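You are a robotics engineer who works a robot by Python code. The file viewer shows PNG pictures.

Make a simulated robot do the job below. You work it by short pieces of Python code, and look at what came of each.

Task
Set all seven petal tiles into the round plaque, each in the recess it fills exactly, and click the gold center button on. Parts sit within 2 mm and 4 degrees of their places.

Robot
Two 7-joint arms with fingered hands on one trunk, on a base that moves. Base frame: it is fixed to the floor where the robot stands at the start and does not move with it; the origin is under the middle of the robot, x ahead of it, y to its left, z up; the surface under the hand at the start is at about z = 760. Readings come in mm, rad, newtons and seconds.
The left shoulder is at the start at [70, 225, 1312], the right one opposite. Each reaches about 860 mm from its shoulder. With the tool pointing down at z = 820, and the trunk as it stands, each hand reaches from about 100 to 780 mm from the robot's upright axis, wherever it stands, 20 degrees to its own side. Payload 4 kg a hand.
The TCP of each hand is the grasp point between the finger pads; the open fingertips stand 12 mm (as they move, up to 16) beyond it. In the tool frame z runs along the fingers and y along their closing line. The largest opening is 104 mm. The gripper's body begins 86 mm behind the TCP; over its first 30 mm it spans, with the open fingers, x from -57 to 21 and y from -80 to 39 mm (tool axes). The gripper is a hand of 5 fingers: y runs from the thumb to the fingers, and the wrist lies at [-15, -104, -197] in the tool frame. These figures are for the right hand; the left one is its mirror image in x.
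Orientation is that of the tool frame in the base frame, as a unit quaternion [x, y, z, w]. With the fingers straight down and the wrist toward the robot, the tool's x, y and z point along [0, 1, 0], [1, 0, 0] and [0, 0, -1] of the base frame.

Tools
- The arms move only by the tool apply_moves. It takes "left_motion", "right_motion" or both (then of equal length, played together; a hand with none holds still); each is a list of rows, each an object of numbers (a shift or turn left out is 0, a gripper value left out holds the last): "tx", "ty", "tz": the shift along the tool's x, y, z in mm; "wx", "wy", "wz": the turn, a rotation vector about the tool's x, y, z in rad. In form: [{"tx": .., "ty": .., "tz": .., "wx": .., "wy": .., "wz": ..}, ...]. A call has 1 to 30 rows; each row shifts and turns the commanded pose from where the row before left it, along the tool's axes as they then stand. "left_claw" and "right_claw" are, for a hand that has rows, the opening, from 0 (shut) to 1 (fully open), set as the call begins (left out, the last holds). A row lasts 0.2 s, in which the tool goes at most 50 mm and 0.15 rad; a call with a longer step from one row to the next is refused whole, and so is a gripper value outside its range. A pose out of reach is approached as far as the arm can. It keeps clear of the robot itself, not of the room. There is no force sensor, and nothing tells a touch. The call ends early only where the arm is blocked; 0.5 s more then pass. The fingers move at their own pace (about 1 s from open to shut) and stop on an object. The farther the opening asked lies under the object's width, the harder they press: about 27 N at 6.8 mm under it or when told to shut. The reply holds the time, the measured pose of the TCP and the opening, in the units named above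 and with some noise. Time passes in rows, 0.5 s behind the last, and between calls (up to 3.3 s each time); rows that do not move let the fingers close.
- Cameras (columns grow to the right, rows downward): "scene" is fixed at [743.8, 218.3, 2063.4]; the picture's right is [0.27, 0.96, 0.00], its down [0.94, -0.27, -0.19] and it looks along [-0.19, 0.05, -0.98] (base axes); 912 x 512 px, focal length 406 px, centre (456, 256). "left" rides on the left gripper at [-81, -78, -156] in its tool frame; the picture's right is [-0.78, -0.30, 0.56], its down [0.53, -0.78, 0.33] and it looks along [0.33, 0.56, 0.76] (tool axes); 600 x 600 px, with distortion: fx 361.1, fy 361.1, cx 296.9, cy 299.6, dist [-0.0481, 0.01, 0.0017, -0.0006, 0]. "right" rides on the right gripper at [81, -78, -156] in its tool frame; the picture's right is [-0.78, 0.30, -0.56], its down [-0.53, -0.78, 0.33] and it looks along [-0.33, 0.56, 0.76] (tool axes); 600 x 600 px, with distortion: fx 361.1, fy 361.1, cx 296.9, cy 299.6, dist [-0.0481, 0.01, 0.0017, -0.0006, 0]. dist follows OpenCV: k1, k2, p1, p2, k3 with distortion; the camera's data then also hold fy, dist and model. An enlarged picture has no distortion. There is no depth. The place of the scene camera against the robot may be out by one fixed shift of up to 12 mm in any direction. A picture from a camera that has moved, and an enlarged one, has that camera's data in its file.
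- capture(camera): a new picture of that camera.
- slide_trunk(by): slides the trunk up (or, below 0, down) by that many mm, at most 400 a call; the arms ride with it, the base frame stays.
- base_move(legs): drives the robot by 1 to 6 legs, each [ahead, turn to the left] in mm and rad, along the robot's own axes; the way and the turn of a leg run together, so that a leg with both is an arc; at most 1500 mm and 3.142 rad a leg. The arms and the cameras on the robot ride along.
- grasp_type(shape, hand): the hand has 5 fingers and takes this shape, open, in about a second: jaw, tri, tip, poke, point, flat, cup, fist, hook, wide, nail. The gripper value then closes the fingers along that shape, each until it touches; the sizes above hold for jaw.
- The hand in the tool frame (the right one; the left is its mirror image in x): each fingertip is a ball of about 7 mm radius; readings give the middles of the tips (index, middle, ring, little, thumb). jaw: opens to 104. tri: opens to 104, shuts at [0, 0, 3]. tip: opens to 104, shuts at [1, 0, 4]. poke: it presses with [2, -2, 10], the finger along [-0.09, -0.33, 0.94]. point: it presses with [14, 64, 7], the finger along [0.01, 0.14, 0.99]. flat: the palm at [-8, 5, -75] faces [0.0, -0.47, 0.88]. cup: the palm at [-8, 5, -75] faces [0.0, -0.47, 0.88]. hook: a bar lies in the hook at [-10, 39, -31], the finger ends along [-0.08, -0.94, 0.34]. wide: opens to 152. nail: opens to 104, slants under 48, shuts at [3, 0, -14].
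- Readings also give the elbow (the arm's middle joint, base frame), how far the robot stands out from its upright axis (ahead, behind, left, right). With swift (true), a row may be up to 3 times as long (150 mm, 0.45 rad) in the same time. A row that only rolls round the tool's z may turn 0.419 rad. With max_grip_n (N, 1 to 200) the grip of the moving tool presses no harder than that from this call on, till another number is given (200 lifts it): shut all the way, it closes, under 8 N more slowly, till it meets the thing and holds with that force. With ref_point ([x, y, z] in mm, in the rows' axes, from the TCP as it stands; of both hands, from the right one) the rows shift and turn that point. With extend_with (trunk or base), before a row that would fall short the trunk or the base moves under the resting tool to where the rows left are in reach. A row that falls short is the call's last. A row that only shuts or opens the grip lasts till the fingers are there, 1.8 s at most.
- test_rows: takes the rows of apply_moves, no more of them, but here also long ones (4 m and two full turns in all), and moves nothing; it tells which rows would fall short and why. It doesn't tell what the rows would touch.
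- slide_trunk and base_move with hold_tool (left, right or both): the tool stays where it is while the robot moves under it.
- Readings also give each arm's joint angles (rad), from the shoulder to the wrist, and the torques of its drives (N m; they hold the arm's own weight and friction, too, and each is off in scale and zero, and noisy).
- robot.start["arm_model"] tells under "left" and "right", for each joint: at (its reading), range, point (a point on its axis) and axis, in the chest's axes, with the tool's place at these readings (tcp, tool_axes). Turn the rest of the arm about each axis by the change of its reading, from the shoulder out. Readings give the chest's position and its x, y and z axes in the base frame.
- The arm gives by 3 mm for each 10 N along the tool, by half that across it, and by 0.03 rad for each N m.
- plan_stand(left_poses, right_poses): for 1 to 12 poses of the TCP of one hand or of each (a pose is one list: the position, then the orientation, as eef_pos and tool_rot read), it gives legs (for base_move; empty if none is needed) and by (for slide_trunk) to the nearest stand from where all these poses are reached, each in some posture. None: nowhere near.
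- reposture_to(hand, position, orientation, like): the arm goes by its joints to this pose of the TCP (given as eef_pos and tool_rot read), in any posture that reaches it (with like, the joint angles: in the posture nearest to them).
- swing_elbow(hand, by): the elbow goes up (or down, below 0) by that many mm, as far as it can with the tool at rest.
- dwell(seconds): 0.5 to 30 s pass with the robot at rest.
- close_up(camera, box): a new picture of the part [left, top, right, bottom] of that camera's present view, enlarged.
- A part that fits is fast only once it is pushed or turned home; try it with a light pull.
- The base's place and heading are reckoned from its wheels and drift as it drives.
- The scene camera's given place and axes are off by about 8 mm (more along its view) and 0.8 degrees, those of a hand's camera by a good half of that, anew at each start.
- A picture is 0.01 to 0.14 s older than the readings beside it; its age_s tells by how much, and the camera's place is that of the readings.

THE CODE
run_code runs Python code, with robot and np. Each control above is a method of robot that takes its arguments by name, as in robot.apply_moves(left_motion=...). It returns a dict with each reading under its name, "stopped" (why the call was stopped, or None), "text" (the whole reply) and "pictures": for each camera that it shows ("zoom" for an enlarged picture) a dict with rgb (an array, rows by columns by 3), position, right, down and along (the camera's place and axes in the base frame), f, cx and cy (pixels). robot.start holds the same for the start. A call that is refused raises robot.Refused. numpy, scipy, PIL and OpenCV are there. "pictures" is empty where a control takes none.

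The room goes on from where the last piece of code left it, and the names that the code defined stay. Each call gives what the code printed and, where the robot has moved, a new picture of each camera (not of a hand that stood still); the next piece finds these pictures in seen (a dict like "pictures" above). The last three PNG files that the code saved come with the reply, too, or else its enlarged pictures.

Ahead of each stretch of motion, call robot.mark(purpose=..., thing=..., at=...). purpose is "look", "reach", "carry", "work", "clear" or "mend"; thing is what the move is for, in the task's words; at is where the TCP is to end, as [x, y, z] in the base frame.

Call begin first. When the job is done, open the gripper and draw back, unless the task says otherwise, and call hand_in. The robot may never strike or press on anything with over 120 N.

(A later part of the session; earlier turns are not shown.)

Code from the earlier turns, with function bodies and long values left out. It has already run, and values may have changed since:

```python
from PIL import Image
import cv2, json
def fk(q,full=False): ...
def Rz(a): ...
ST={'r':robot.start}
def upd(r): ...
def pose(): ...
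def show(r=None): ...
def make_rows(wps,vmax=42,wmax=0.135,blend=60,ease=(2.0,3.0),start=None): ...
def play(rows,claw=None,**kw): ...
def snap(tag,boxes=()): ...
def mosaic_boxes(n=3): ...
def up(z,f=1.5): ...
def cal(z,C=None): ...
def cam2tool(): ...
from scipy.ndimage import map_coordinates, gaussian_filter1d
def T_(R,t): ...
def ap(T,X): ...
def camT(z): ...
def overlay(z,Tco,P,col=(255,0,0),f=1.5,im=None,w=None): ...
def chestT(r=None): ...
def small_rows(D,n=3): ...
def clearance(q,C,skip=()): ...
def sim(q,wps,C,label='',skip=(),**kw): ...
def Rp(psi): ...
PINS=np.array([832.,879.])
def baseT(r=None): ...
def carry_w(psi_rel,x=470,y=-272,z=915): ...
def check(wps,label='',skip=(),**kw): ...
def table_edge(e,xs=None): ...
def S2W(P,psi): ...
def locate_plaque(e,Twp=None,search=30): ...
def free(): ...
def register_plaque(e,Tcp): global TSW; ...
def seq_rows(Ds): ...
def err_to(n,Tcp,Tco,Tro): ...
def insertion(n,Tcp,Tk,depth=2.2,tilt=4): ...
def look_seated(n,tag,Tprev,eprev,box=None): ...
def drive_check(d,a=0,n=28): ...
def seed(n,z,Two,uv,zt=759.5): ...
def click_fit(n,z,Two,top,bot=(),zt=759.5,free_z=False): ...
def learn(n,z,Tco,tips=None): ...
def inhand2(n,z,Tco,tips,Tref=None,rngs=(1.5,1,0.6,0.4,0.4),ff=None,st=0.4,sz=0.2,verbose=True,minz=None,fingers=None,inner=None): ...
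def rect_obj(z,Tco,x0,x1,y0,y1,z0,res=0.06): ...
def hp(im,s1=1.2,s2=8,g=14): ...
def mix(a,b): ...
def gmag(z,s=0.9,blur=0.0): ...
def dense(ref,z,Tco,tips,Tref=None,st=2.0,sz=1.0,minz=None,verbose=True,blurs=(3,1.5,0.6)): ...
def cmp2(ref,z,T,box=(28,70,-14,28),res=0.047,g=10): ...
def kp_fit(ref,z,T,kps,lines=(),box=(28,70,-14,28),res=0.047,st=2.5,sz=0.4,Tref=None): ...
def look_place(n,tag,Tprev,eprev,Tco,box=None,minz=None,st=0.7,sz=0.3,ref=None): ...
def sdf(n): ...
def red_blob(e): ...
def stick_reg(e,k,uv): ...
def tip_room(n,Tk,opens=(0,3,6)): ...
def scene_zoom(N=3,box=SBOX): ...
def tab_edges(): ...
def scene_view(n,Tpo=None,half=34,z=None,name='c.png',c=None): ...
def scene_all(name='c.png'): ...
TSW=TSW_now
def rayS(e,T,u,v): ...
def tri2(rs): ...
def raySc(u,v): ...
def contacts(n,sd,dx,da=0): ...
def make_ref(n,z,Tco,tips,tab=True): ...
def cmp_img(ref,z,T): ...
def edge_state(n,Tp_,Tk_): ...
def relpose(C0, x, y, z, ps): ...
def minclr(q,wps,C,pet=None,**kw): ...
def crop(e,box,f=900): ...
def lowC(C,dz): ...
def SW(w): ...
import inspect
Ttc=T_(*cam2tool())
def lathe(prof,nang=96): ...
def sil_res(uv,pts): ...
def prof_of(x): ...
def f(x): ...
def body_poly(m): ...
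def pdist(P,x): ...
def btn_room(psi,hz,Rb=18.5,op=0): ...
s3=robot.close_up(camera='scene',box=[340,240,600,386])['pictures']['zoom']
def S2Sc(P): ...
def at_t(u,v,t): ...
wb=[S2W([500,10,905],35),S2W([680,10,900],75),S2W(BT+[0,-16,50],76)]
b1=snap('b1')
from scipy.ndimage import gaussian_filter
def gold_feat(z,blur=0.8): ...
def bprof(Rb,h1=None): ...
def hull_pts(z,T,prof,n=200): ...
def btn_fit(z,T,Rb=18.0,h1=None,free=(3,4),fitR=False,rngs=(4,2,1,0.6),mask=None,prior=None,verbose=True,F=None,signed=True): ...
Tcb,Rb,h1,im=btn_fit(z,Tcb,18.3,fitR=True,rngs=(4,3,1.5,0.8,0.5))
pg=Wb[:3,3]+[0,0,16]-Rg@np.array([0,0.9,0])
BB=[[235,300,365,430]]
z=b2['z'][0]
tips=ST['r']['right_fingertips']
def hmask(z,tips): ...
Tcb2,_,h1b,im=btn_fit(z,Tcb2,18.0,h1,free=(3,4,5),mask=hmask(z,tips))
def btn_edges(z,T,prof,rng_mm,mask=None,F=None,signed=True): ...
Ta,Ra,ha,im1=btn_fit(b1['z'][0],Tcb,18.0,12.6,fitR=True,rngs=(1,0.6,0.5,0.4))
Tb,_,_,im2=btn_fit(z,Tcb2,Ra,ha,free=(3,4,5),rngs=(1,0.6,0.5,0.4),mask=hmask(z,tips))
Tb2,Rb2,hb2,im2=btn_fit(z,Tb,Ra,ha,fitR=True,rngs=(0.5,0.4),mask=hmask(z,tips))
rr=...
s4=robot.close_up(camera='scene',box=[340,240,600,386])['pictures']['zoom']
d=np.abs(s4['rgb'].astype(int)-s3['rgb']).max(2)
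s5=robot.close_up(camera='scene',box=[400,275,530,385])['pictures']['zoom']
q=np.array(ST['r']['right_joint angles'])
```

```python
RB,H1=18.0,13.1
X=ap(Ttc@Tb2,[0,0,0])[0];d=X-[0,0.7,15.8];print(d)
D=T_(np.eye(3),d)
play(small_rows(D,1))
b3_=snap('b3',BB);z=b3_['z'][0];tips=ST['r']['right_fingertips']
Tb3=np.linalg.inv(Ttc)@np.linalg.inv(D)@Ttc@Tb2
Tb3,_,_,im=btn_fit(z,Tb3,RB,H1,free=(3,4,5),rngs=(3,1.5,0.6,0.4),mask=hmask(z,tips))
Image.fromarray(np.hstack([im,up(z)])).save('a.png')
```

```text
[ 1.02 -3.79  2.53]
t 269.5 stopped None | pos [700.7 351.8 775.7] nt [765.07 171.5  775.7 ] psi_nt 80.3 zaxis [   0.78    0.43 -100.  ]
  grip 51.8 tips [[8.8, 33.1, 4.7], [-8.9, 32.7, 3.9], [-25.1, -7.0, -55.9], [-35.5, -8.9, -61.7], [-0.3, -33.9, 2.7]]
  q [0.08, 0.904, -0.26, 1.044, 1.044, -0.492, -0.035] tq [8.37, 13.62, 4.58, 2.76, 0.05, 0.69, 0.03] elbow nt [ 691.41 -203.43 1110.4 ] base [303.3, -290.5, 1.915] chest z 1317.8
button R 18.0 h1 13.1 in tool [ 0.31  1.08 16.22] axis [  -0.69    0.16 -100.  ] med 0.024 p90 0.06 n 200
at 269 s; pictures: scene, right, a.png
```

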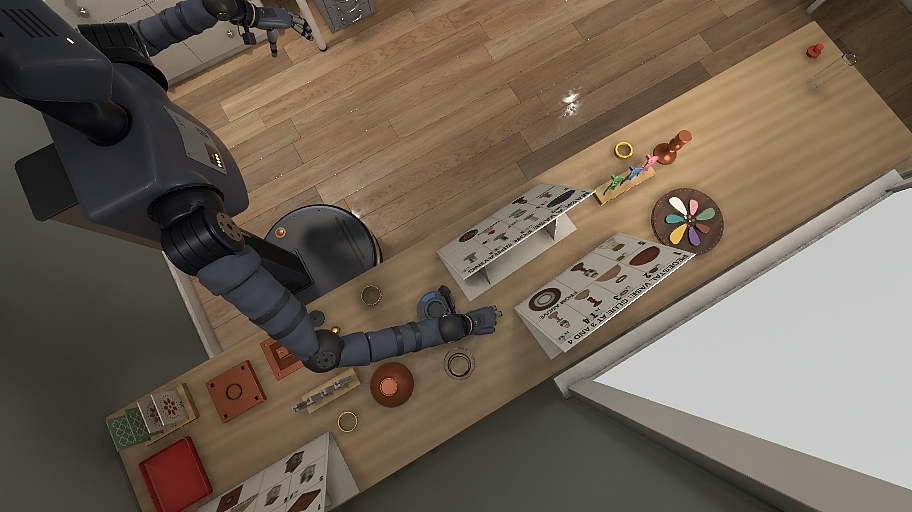

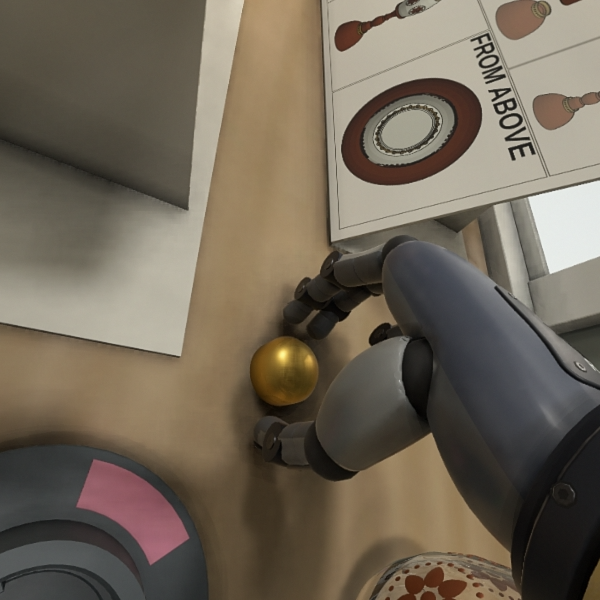

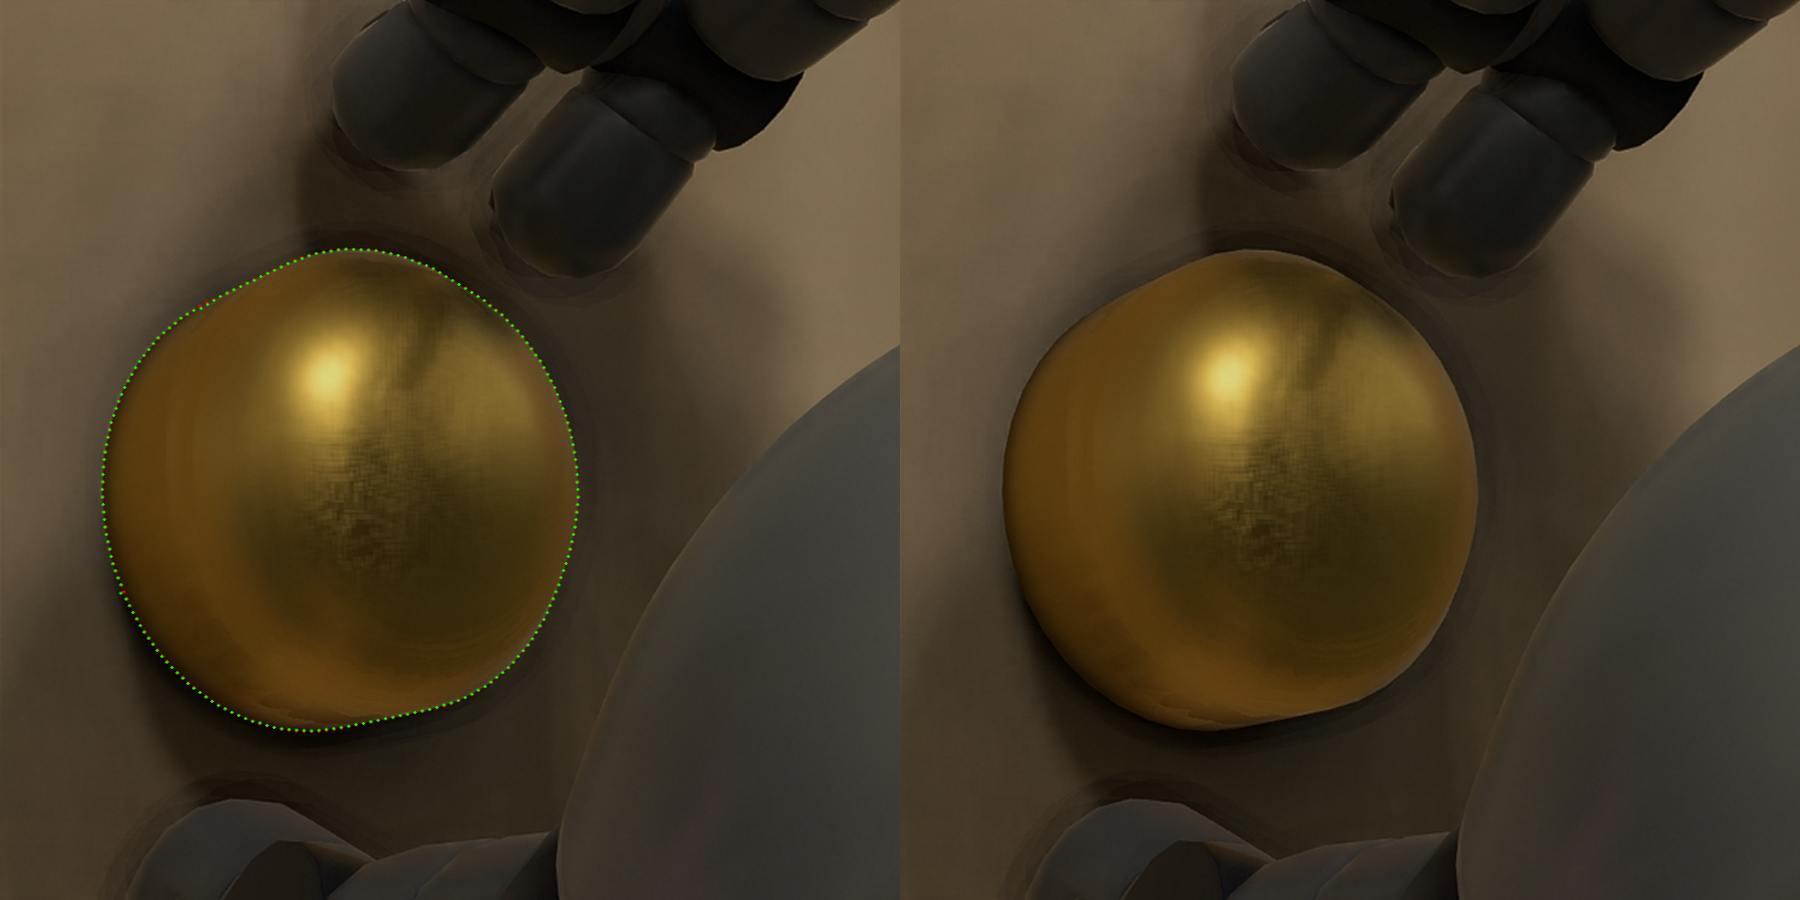

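```python
play([dict()],claw=0,max_grip_n=6)
b4=snap('b4',BB);z=b4['z'][0];tips=ST['r']['right_fingertips']
Tb4,_,_,im=btn_fit(z,Tb3,RB,H1,free=(3,4,5),rngs=(2,1.2,0.6,0.4),mask=hmask(z,tips))
Tb4t,_,_,im=btn_fit(z,Tb4,RB,H1,free=(0,1,3,4,5),rngs=(0.6,0.4),mask=hmask(z,tips))
Tb3t,_,_,_=btn_fit(b3_['z'][0],Tb3,RB,H1,free=(0,1,3,4,5),rngs=(0.6,0.4))
Image.fromarray(np.hstack([im,up(z)])).save('a.png')
```

```text
t 271.2 stopped None | pos [700.8 351.8 775.6] nt [765.17 171.48 775.6 ] psi_nt 80.3 zaxis [   0.78    0.43 -100.  ]
  grip 27.9 tips [[8.6, 19.9, 3.3], [-8.3, 20.5, 3.6], [-25.7, -7.2, -61.4], [-35.9, -8.6, -65.7], [-0.9, -24.8, 2.6]]
  q [0.08, 0.904, -0.26, 1.042, 1.045, -0.49, -0.037] tq [7.84, 14.71, 4.34, 3.06, -0.09, 0.41, 0.09] elbow nt [ 691.41 -203.43 1110.4 ] base [303.3, -290.5, 1.915] chest z 1317.8
button R 18.0 h1 13.1 in tool [ 0.4  -0.76 15.94] axis [  -0.69    0.16 -100.  ] med 0.028 p90 0.03 n 123
button R 18.0 h1 13.1 in tool [ 0.29 -0.62 16.02] axis [  0.32  -1.02 -99.99] med 0.006 p90 0.03 n 123
button R 18.0 h1 13.1 in tool [ 0.2   1.2  16.28] axis [  0.48  -1.2  -99.99] med 0.004 p90 0.03 n 200
at 271 s; pictures: scene, right, a.png
```

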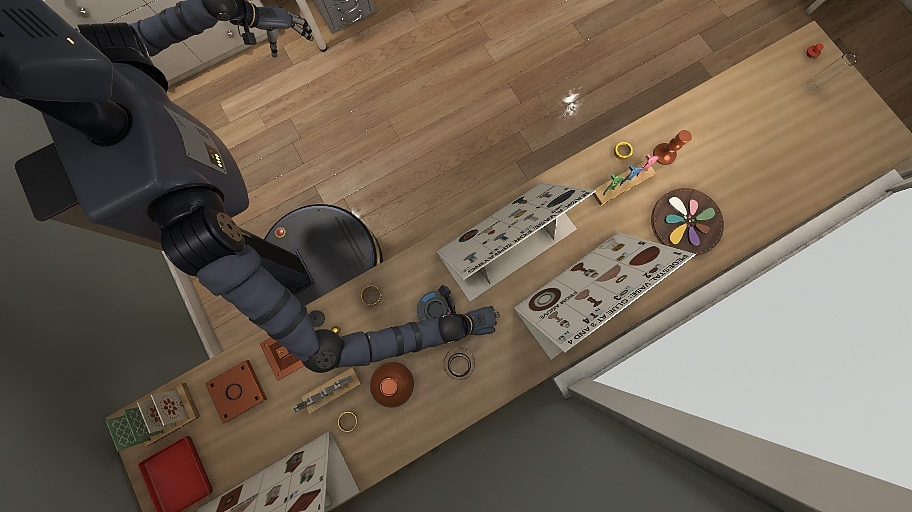

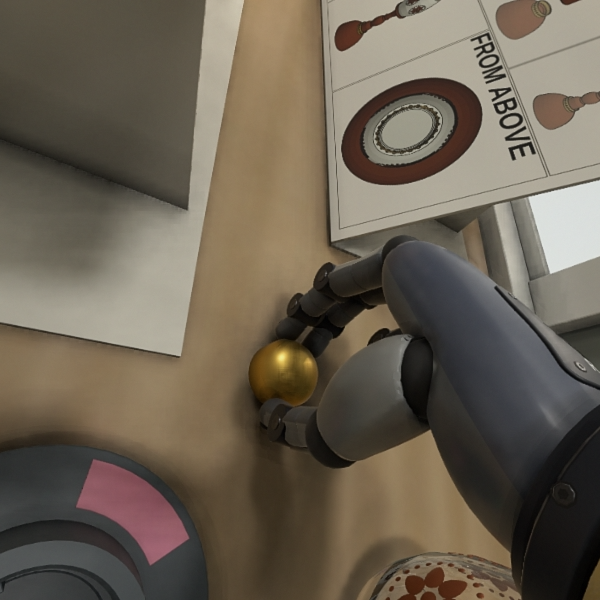

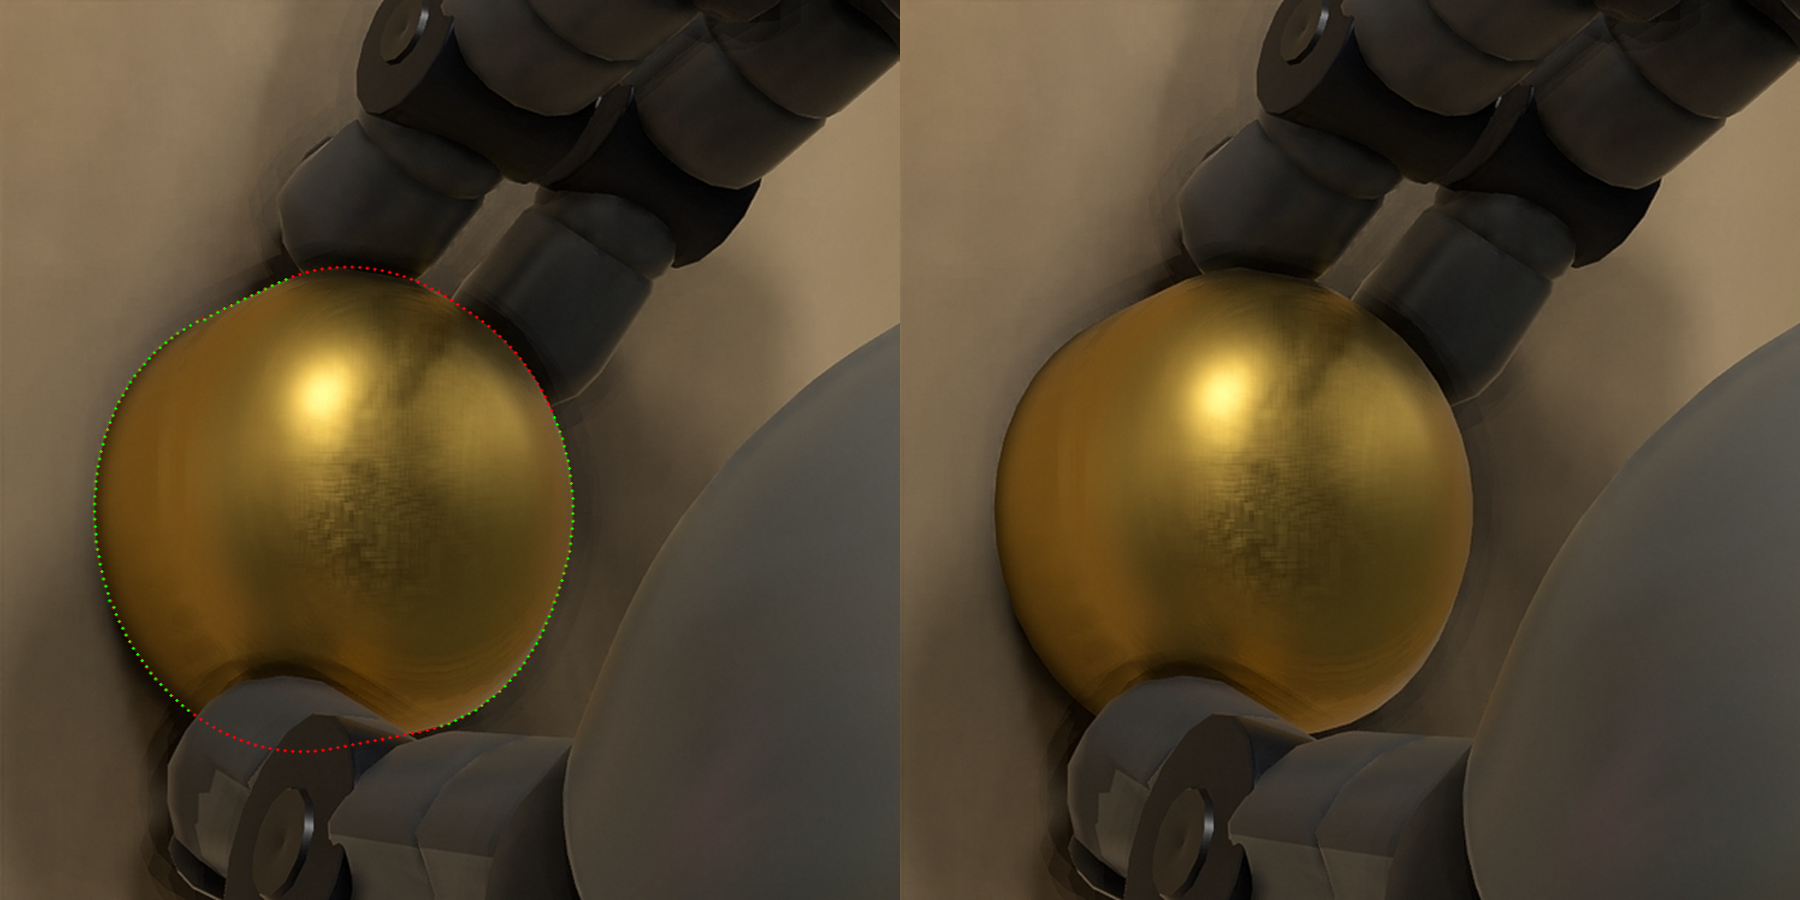

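```python
p,R=pose()
Pb=np.r_[PINS,778+16]
robot.mark(purpose='carry',thing='gold center button',at=[float(v) for v in S2W(Pb,-26)[0]])
w1_=[(p+np.linalg.inv(TSW)[:3,:3]@[0,-6,36],R)]
rows,ps=make_rows(w1_,vmax=14,ease=(1.5,1.0));play(rows)
b5=snap('b5',BB);z=b5['z'][0];tips=ST['r']['right_fingertips']
Tb5,_,_,im=btn_fit(z,Tb4t,RB,H1,free=(0,1,3,4,5),rngs=(2,1.2,0.6,0.4),mask=hmask(z,tips))
Image.fromarray(np.hstack([im,up(z)])).save('a.png')
wr=[S2W([680,10,900],75),S2W([500,10,905],35),carry_w(-55,490,-255,900)]
qc=check(wr,'return')
off=np.linalg.inv(baseT())@chestT()
for t0 in (700,740,780):
    C=T_(Rz(np.radians(90.5)),[160,t0,0])@off
    for ps_,w in ((-78,[([700,1110,885],Rp(-15)),([820,1000,865],Rp(-55))]),(-26,[([700,1110,885],Rp(0)),([820,1000,865],Rp(-26))]),(26,[([700,1130,900],Rp(20)),([860,1020,880],Rp(26))])):
        q1=sim(qc,w+[(Pb+[0,3,46],Rp(ps_)),(Pb+[0,0,4],Rp(ps_))],C,f't0 {t0} {ps_}')
```

```text
t 272.4 stopped None | pos [702.7 345.5 811.2] nt [765.48 164.9  811.2 ] psi_nt 80.3 zaxis [  0.78   0.63 -99.99]
  grip 28.6 tips [[8.6, 19.9, 3.3], [-8.3, 20.5, 3.6], [-24.9, -3.5, -65.9], [-36.5, -5.3, -71.2], [-0.9, -24.8, 2.6]]
  q [-0.023, 0.99, -0.199, 1.203, 1.002, -0.543, 0.096] tq [7.61, 14.87, 5.3, 2.73, 0.05, 0.6, 0.02] elbow nt [ 711.69 -225.81 1131.9 ] base [303.3, -290.5, 1.915] chest z 1317.8
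button R 18.0 h1 13.1 in tool [ 0.19 -0.65 16.44] axis [ -0.3   -1.28 -99.99] med 0.035 p90 0.15 n 123
return         rows 16 q [ 0.19  0.26 -0.38  1.87 -0.32 -1.77  1.23] err 0.0 marg j6 0.24 elbow [ 471. -198. 1006.] [(36, 'board1', 'cam'), (43, 'vase', 'hand'), (47, 'disc', 'tips')]
t0 700 -78     rows 19 q [ 0.01  0.49  0.82  1.13 -0.27 -1.79  1.99] err 0.0 marg j6 0.09 elbow [ 551.  790. 1033.] [(94, 'stencils', 'fore'), (105, 'stick', 'fore'), (118, 'sill', 'cam')]
t0 700 -26     rows 18 q [-0.41  0.45  0.7   1.51 -0.05 -1.37  1.48] err 0.0 marg j6 0.24 elbow [ 538.  673. 1043.] [(89, 'stencils', 'fore'), (98, 'board1', 'upper'), (112, 'stick', 'hand')]
t0 700 26      rows 19 q [-0.73  0.5   0.72  1.55  0.42 -0.73  0.7 ] err 0.0 marg j6 0.25 elbow [ 555.  596. 1097.] [(51, 'board1', 'upper'), (89, 'stencils', 'cam'), (105, 'stick', 'cam')]
t0 740 -78     rows 20 q [-0.09  0.46  0.89  1.21 -0.24 -1.78  1.95] err 0.0 marg j6 0.10 elbow [ 543.  800. 1028.] [(91, 'stencils', 'fore'), (100, 'stick', 'fore'), (118, 'sill', 'cam')]
t0 740 -26     rows 18 q [-0.5   0.41  0.76  1.56 -0.02 -1.33  1.46] err 0.0 marg j6 0.24 elbow [ 528.  683. 1050.] [(90, 'stencils', 'fore'), (112, 'board1', 'upper'), (112, 'stick', 'fore')]
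t0 740 26      rows 19 q [-0.83  0.47  0.75  1.56  0.48 -0.66  0.65] err 0.0 marg j6 0.24 elbow [ 546.  611. 1112.] [(73, 'board1', 'upper'), (89, 'stencils', 'cam'), (105, 'stick', 'cam')]
t0 780 -78     rows 20 q [-0.19  0.43  0.95  1.28 -0.2  -1.76  1.91] err 0.0 marg j6 0.12 elbow [ 536.  811. 1027.] [(91, 'stencils', 'fore'), (96, 'stick', 'fore'), (118, 'sill', 'cam')]
t0 780 -26     rows 18 q [-0.6   0.37  0.81  1.59  0.02 -1.27  1.44] err 0.0 marg j6 0.23 elbow [ 517.  696. 1060.] [(91, 'stencils', 'fore'), (104, 'stick', 'upper'), (123, 'sill', 'hand')]
t0 780 26      rows 19 q [-0.93  0.44  0.77  1.55  0.56 -0.58  0.62] err 0.0 marg j1 0.19 elbow [ 540.  630. 1131.] [(89, 'stencils', 'cam'), (99, 'board1', 'upper'), (103, 'stick', 'upper')]
at 272 s; pictures: scene, right, a.png
```

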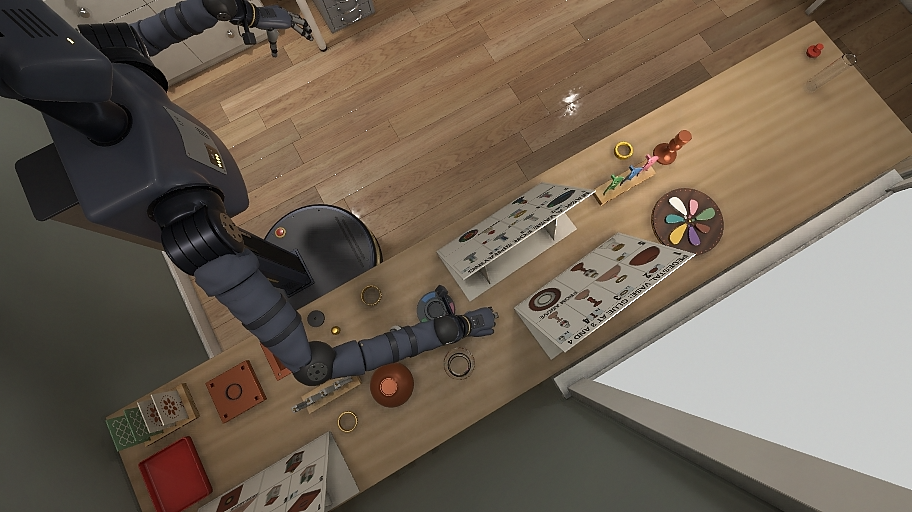

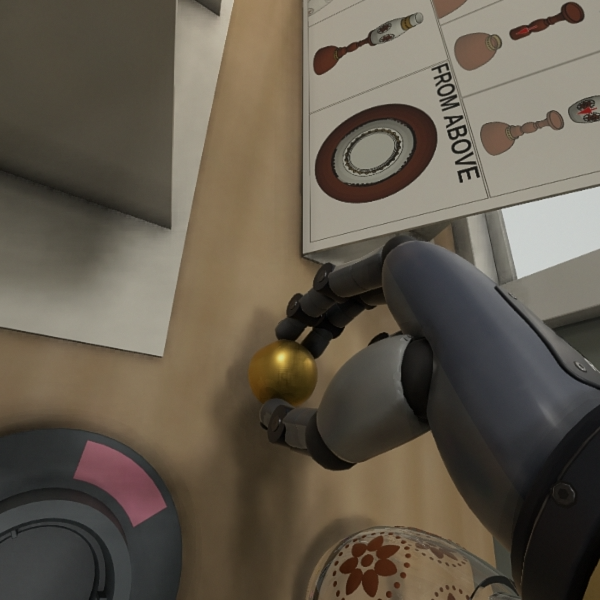

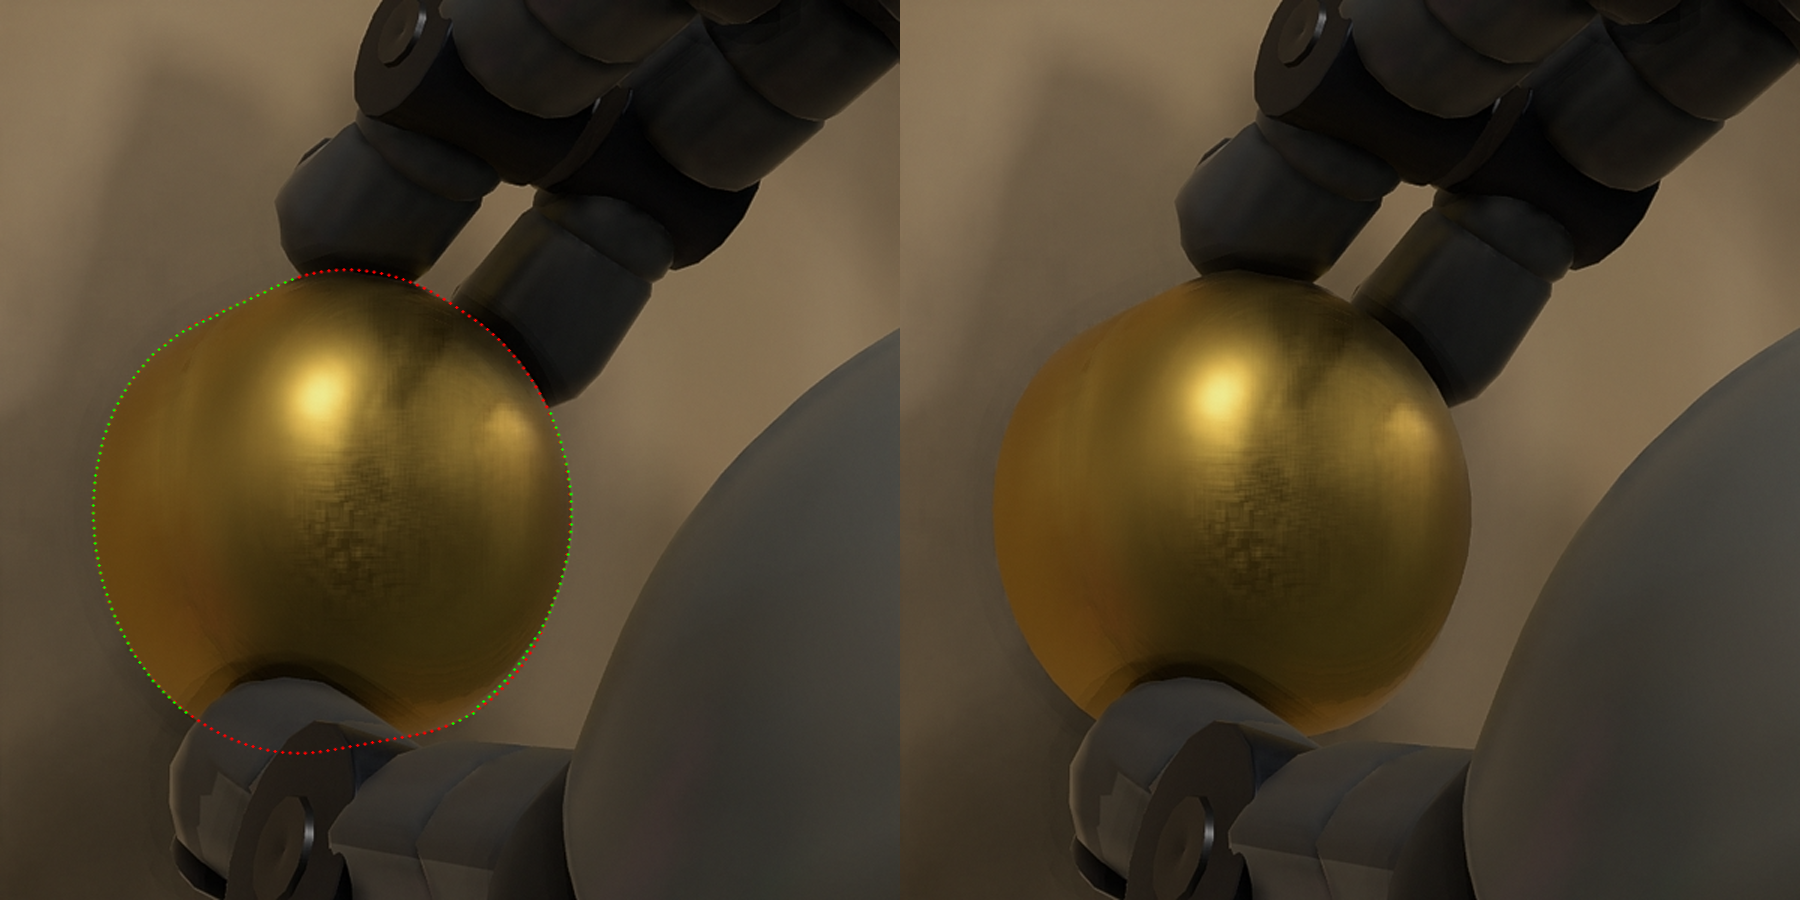

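```python
rows,ps=make_rows(wr,vmax=38,wmax=0.125,ease=(2.0,3.0));print(robot.test_rows(right_motion=rows)['text'][:60])
play(rows)
b6=snap('b6',BB);z=b6['z'][0];tips=ST['r']['right_fingertips']
Tb6,_,_,im=btn_fit(z,Tb5,RB,H1,free=(0,1,3,4,5),rngs=(2,1.2,0.6,0.4),mask=hmask(z,tips))
Image.fromarray(np.hstack([im,up(z)])).save('a.png')
drive_check(1085,0.004)
```

```text
every row is in reach
right fingertips at the last pose, as 
t 276.2 stopped None | pos [378.1 257.7 900.8] nt [429.28 158.39 900.8 ] psi_nt 40.6 zaxis [  -0.62   -0.64 -100.  ]
  grip 28.5 tips [[8.6, 19.9, 3.3], [-8.3, 20.5, 3.6], [-25.6, -4.2, -66.0], [-36.5, -5.3, -71.2], [-0.9, -24.8, 2.6]]
  q [0.192, 0.26, -0.368, 1.862, -0.312, -1.768, 1.229] tq [9.58, 1.29, 1.97, 6.37, -0.67, 0.24, 0.05] elbow nt [ 511.59 -174.79 1006.8 ] base [303.3, -290.5, 1.915] chest z 1317.9
button R 18.0 h1 13.1 in tool [ 0.35 -0.87 16.73] axis [ -1.32   0.4  -99.99] med 0.023 p90 0.05 n 124
[(74, 'board1', 'upper'), (118, 'yring', 'tips'), (125, 'stick', 'upper')] leg 61 end [159. 737.] 90.6
at 276 s; pictures: scene, right, a.png
```

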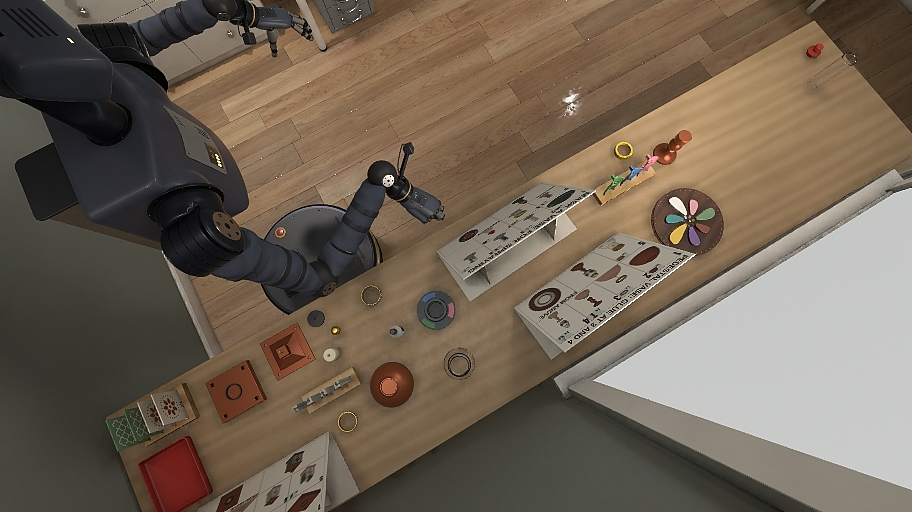

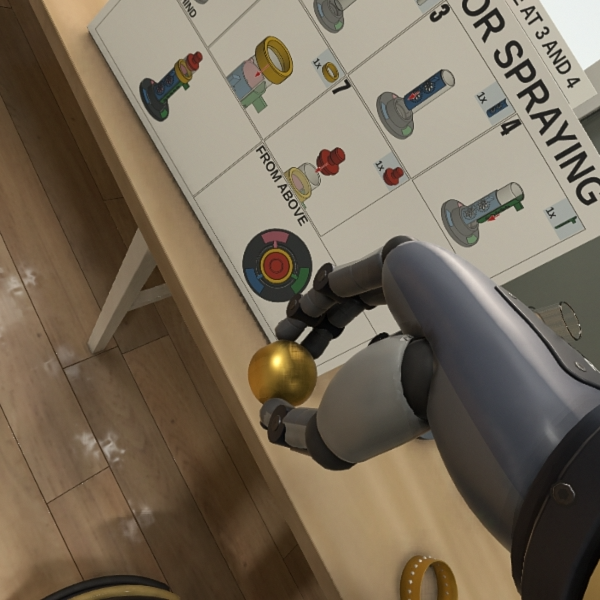

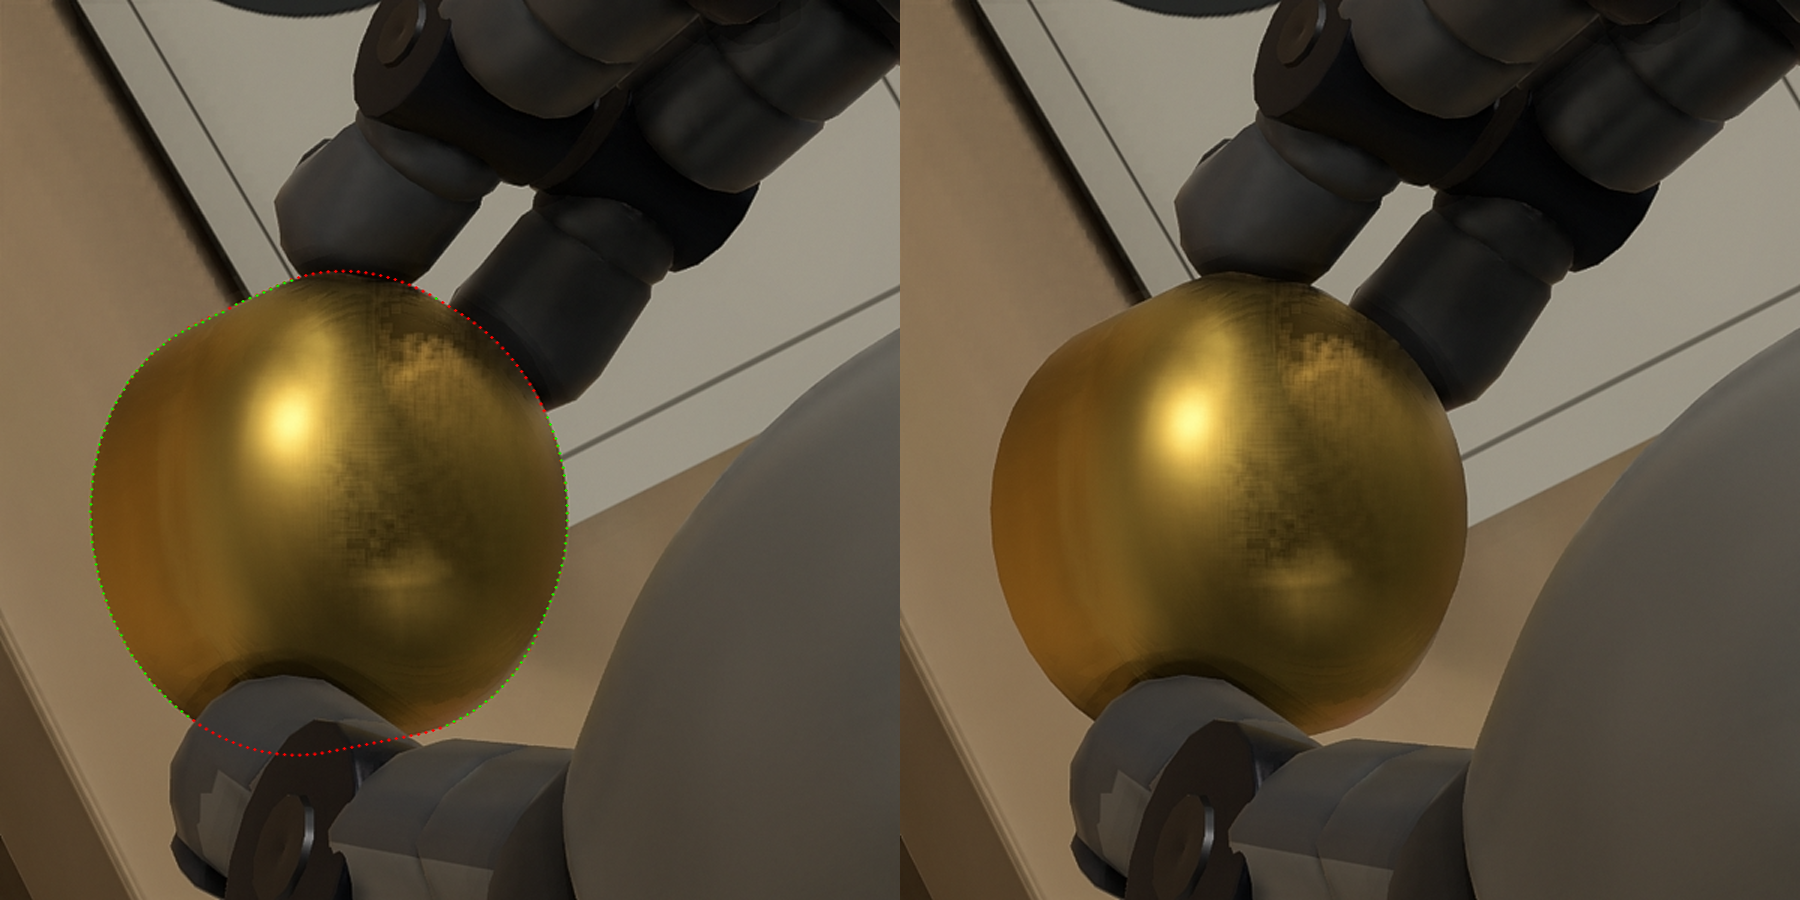

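```python
r=upd(robot.base_move(legs=[[1090,0.004]]));show(r)
e=snap('b7',BB);k=table_edge(e);z=e['z'][0];tips=ST['r']['right_fingertips']
Tb7,_,_,im=btn_fit(z,Tb6,RB,H1,free=(0,1,3,4,5),rngs=(2,1.2,0.6,0.4),mask=hmask(z,tips))
T=TSW@baseT();print(T[:2,3],np.degrees(np.arctan2(T[1,0],T[0,0])))
Image.fromarray(np.hstack([im,up(e['full'])])).save('a.png')
Image.fromarray(cv2.resize(e['full']['rgb'],None,fx=2,fy=2,interpolation=cv2.INTER_CUBIC)).save('b.png')
```

```text
t 281.9 stopped None | pos [ -12.8 1311.5  899.3] nt [ 305.42 1275.51  899.3 ] psi_nt 41.1 zaxis [  -0.56   -0.45 -100.  ]
  grip 27.5 tips [[8.6, 19.9, 3.3], [-8.4, 19.0, 3.9], [-25.6, -4.2, -66.0], [-36.5, -5.3, -71.2], [-0.9, -24.8, 2.6]]
  q [0.19, 0.26, -0.368, 1.864, -0.312, -1.768, 1.229] tq [9.74, 1.3, 1.59, 5.65, -0.76, 0.18, 0.14] elbow nt [ 387.44  941.16 1004.6 ] base [-82.6, 761.0, 1.927] chest z 1317.2
edge slope deg -0.43 dist -290.7 inliers 33 / 33
button R 18.0 h1 13.1 in tool [ 0.4  -0.75 16.88] axis [ -1.42  -0.58 -99.99] med 0.025 p90 0.03 n 122
[152.28 771.56] 91.07494753423974
at 282 s; pictures: scene, right, left, a.png, b.png
```

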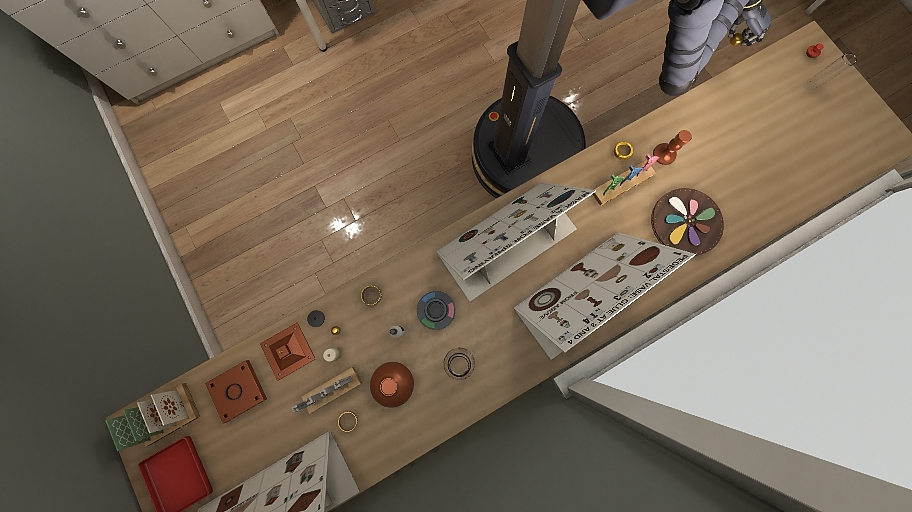

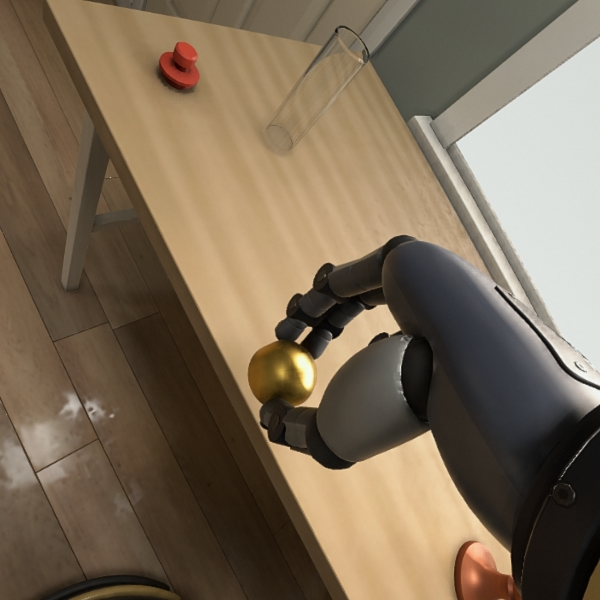

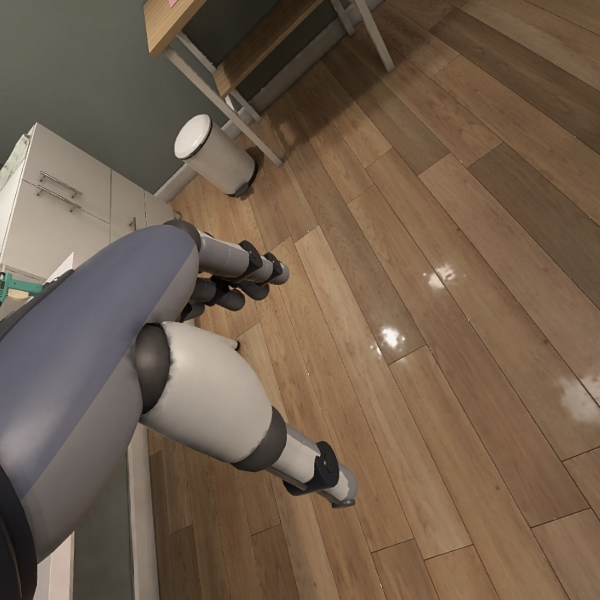

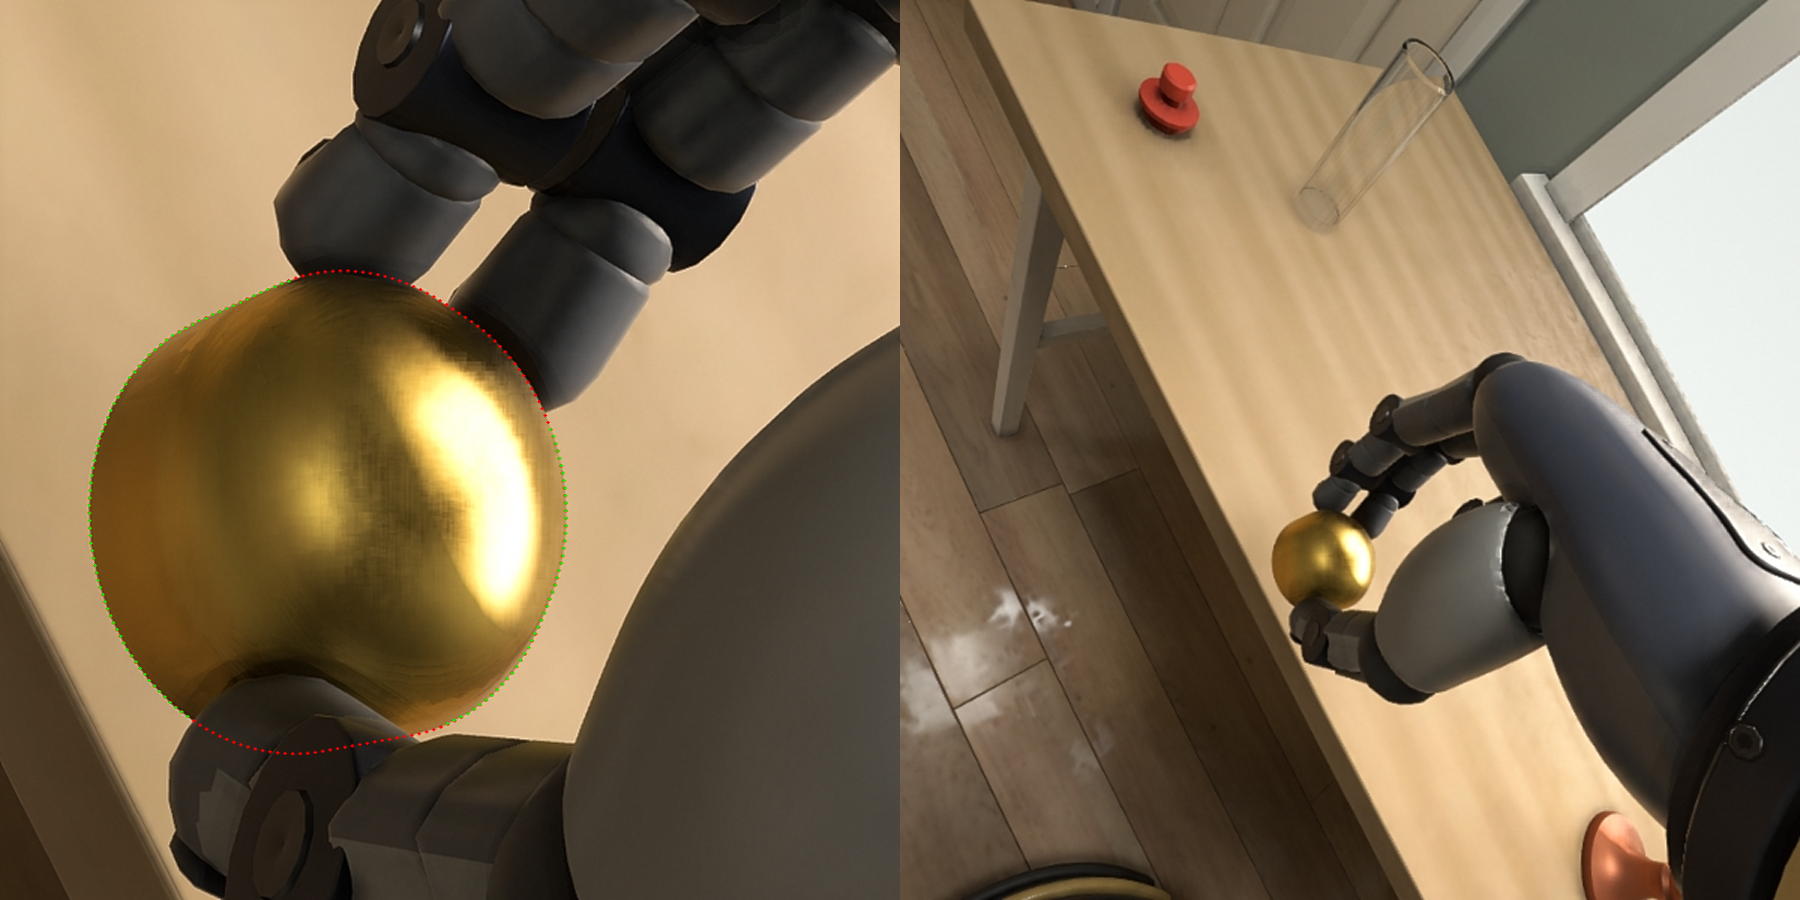

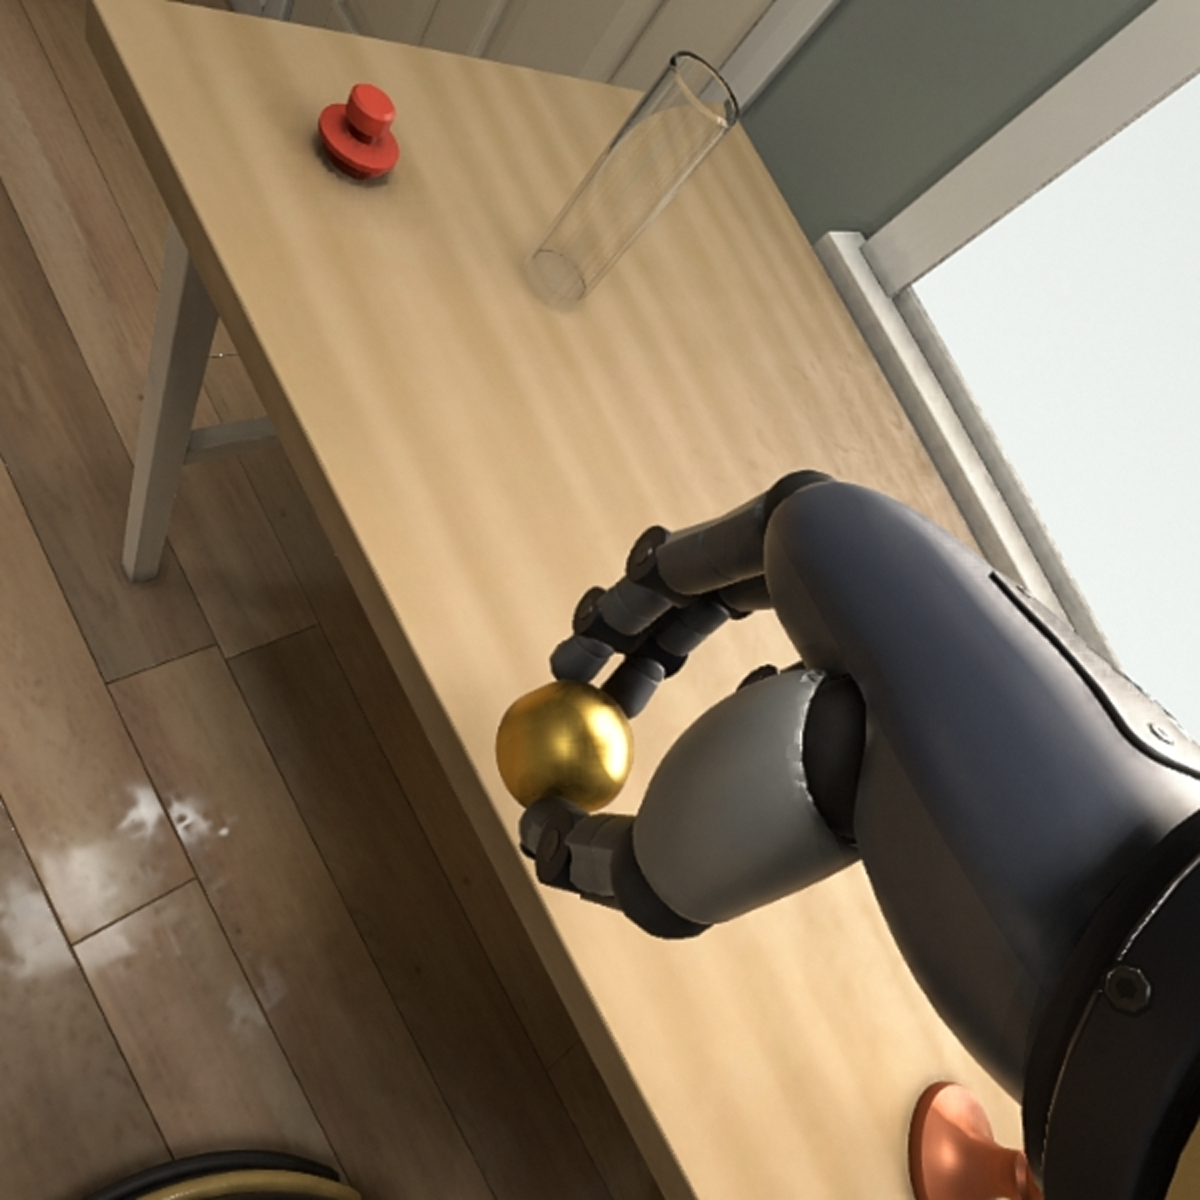

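```python
stick_reg(e,k,[(472,541),(462,546),(456.5,558),(454.5,573),(456,590)])
wps=[S2W([690,1110,890],0),S2W([815,990,865],-26),S2W(Pb+[0,3,42],-26)]
check(wps,'swing');check(wps+[S2W(Pb+[0,0,0],-26)],'place')
rows,ps=make_rows(wps,vmax=40,wmax=0.125,ease=(2.5,3.5));t_=robot.test_rows(right_motion=rows)['text'];print(len(rows),t_[:60])
T=TSW@baseT()
if t_.startswith('every row') and abs(T[1,3]-785)<25:
    robot.mark(purpose='carry',thing='gold center button',at=[float(v) for v in S2W(Pb,-26)[0]])
    play(rows)
    b8=snap('b8',mosaic_boxes(3)+BB);z=b8['z'][9];tips=ST['r']['right_fingertips']
    Tp8=locate_plaque(b8);register_plaque(b8,Tp8)
    Tb8,_,_,im=btn_fit(z,Tb7,RB,H1,free=(0,1,3,4,5),rngs=(1.2,0.6,0.4),mask=hmask(z,tips))
    E=np.linalg.inv(Tp8)@Tb8;print(E[:3,3],E[:3,2]*100)
    im2=overlay(z,Tp8,lathe([(4,0),(4,7.5),(3,9)],48),(0,255,0))
    Image.fromarray(np.hstack([im,im2])).save('a.png')
```

```text
[ 275.24 1062.2    38.45] [-0.6  0.3  0.4  0.1 -0.5 -0.8]
base in S [160. 801.] 90.43
stick [[599.47 962.   760.  ]]
swing          rows 18 q [-0.68  0.36  0.89  1.71  0.09 -1.34  1.39] err 0.0 marg j6 0.22 elbow [ 515.  695. 1073.] [(97, 'stick', 'upper'), (107, 'stencils', 'upper'), (124, 'sill', 'hand')]
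place          rows 18 q [-0.64  0.35  0.84  1.59  0.04 -1.23  1.42] err 0.0 marg j6 0.22 elbow [ 511.  705. 1064.] [(88, 'stencils', 'fore'), (97, 'stick', 'upper'), (123, 'sill', 'hand')]
19 every row is in reach
right fingertips at the last pose, as 
t 286.6 stopped None | pos [ 521.  1064.4  838.9] nt [763.42 906.41 838.9 ] psi_nt -19.8 zaxis [  -0.3    -0.27 -100.  ]
  grip 28.2 tips [[8.6, 19.9, 3.3], [-8.4, 19.0, 3.9], [-25.6, -4.2, -66.0], [-36.5, -5.3, -71.2], [-0.9, -24.8, 2.6]]
  q [-0.672, 0.349, 0.899, 1.724, 0.082, -1.347, 1.375] tq [-3.94, 9.1, 4.15, 5.19, -0.82, -0.01, 0.17] elbow nt [ 466.04  686.83 1070.3 ] base [-82.5, 760.7, 1.927] chest z 1317.1
coarse 6.82 0.0 [-4. -1. -0.]
dots 32 32 median res mm 0.013 max 0.06
plaque [ 518.79 1061.52  777.29] [ -0.07  -0.27 100.  ] 6.18
base in S [164. 799.] 90.66
button R 18.0 h1 13.1 in tool [ 0.72 -1.1  16.79] axis [ -1.71   0.71 -99.98] med 0.018 p90 0.05 n 122
[ 1.73  4.02 43.44] [ 0.62 -1.53 99.99]
at 287 s; pictures: scene, right, a.png
```

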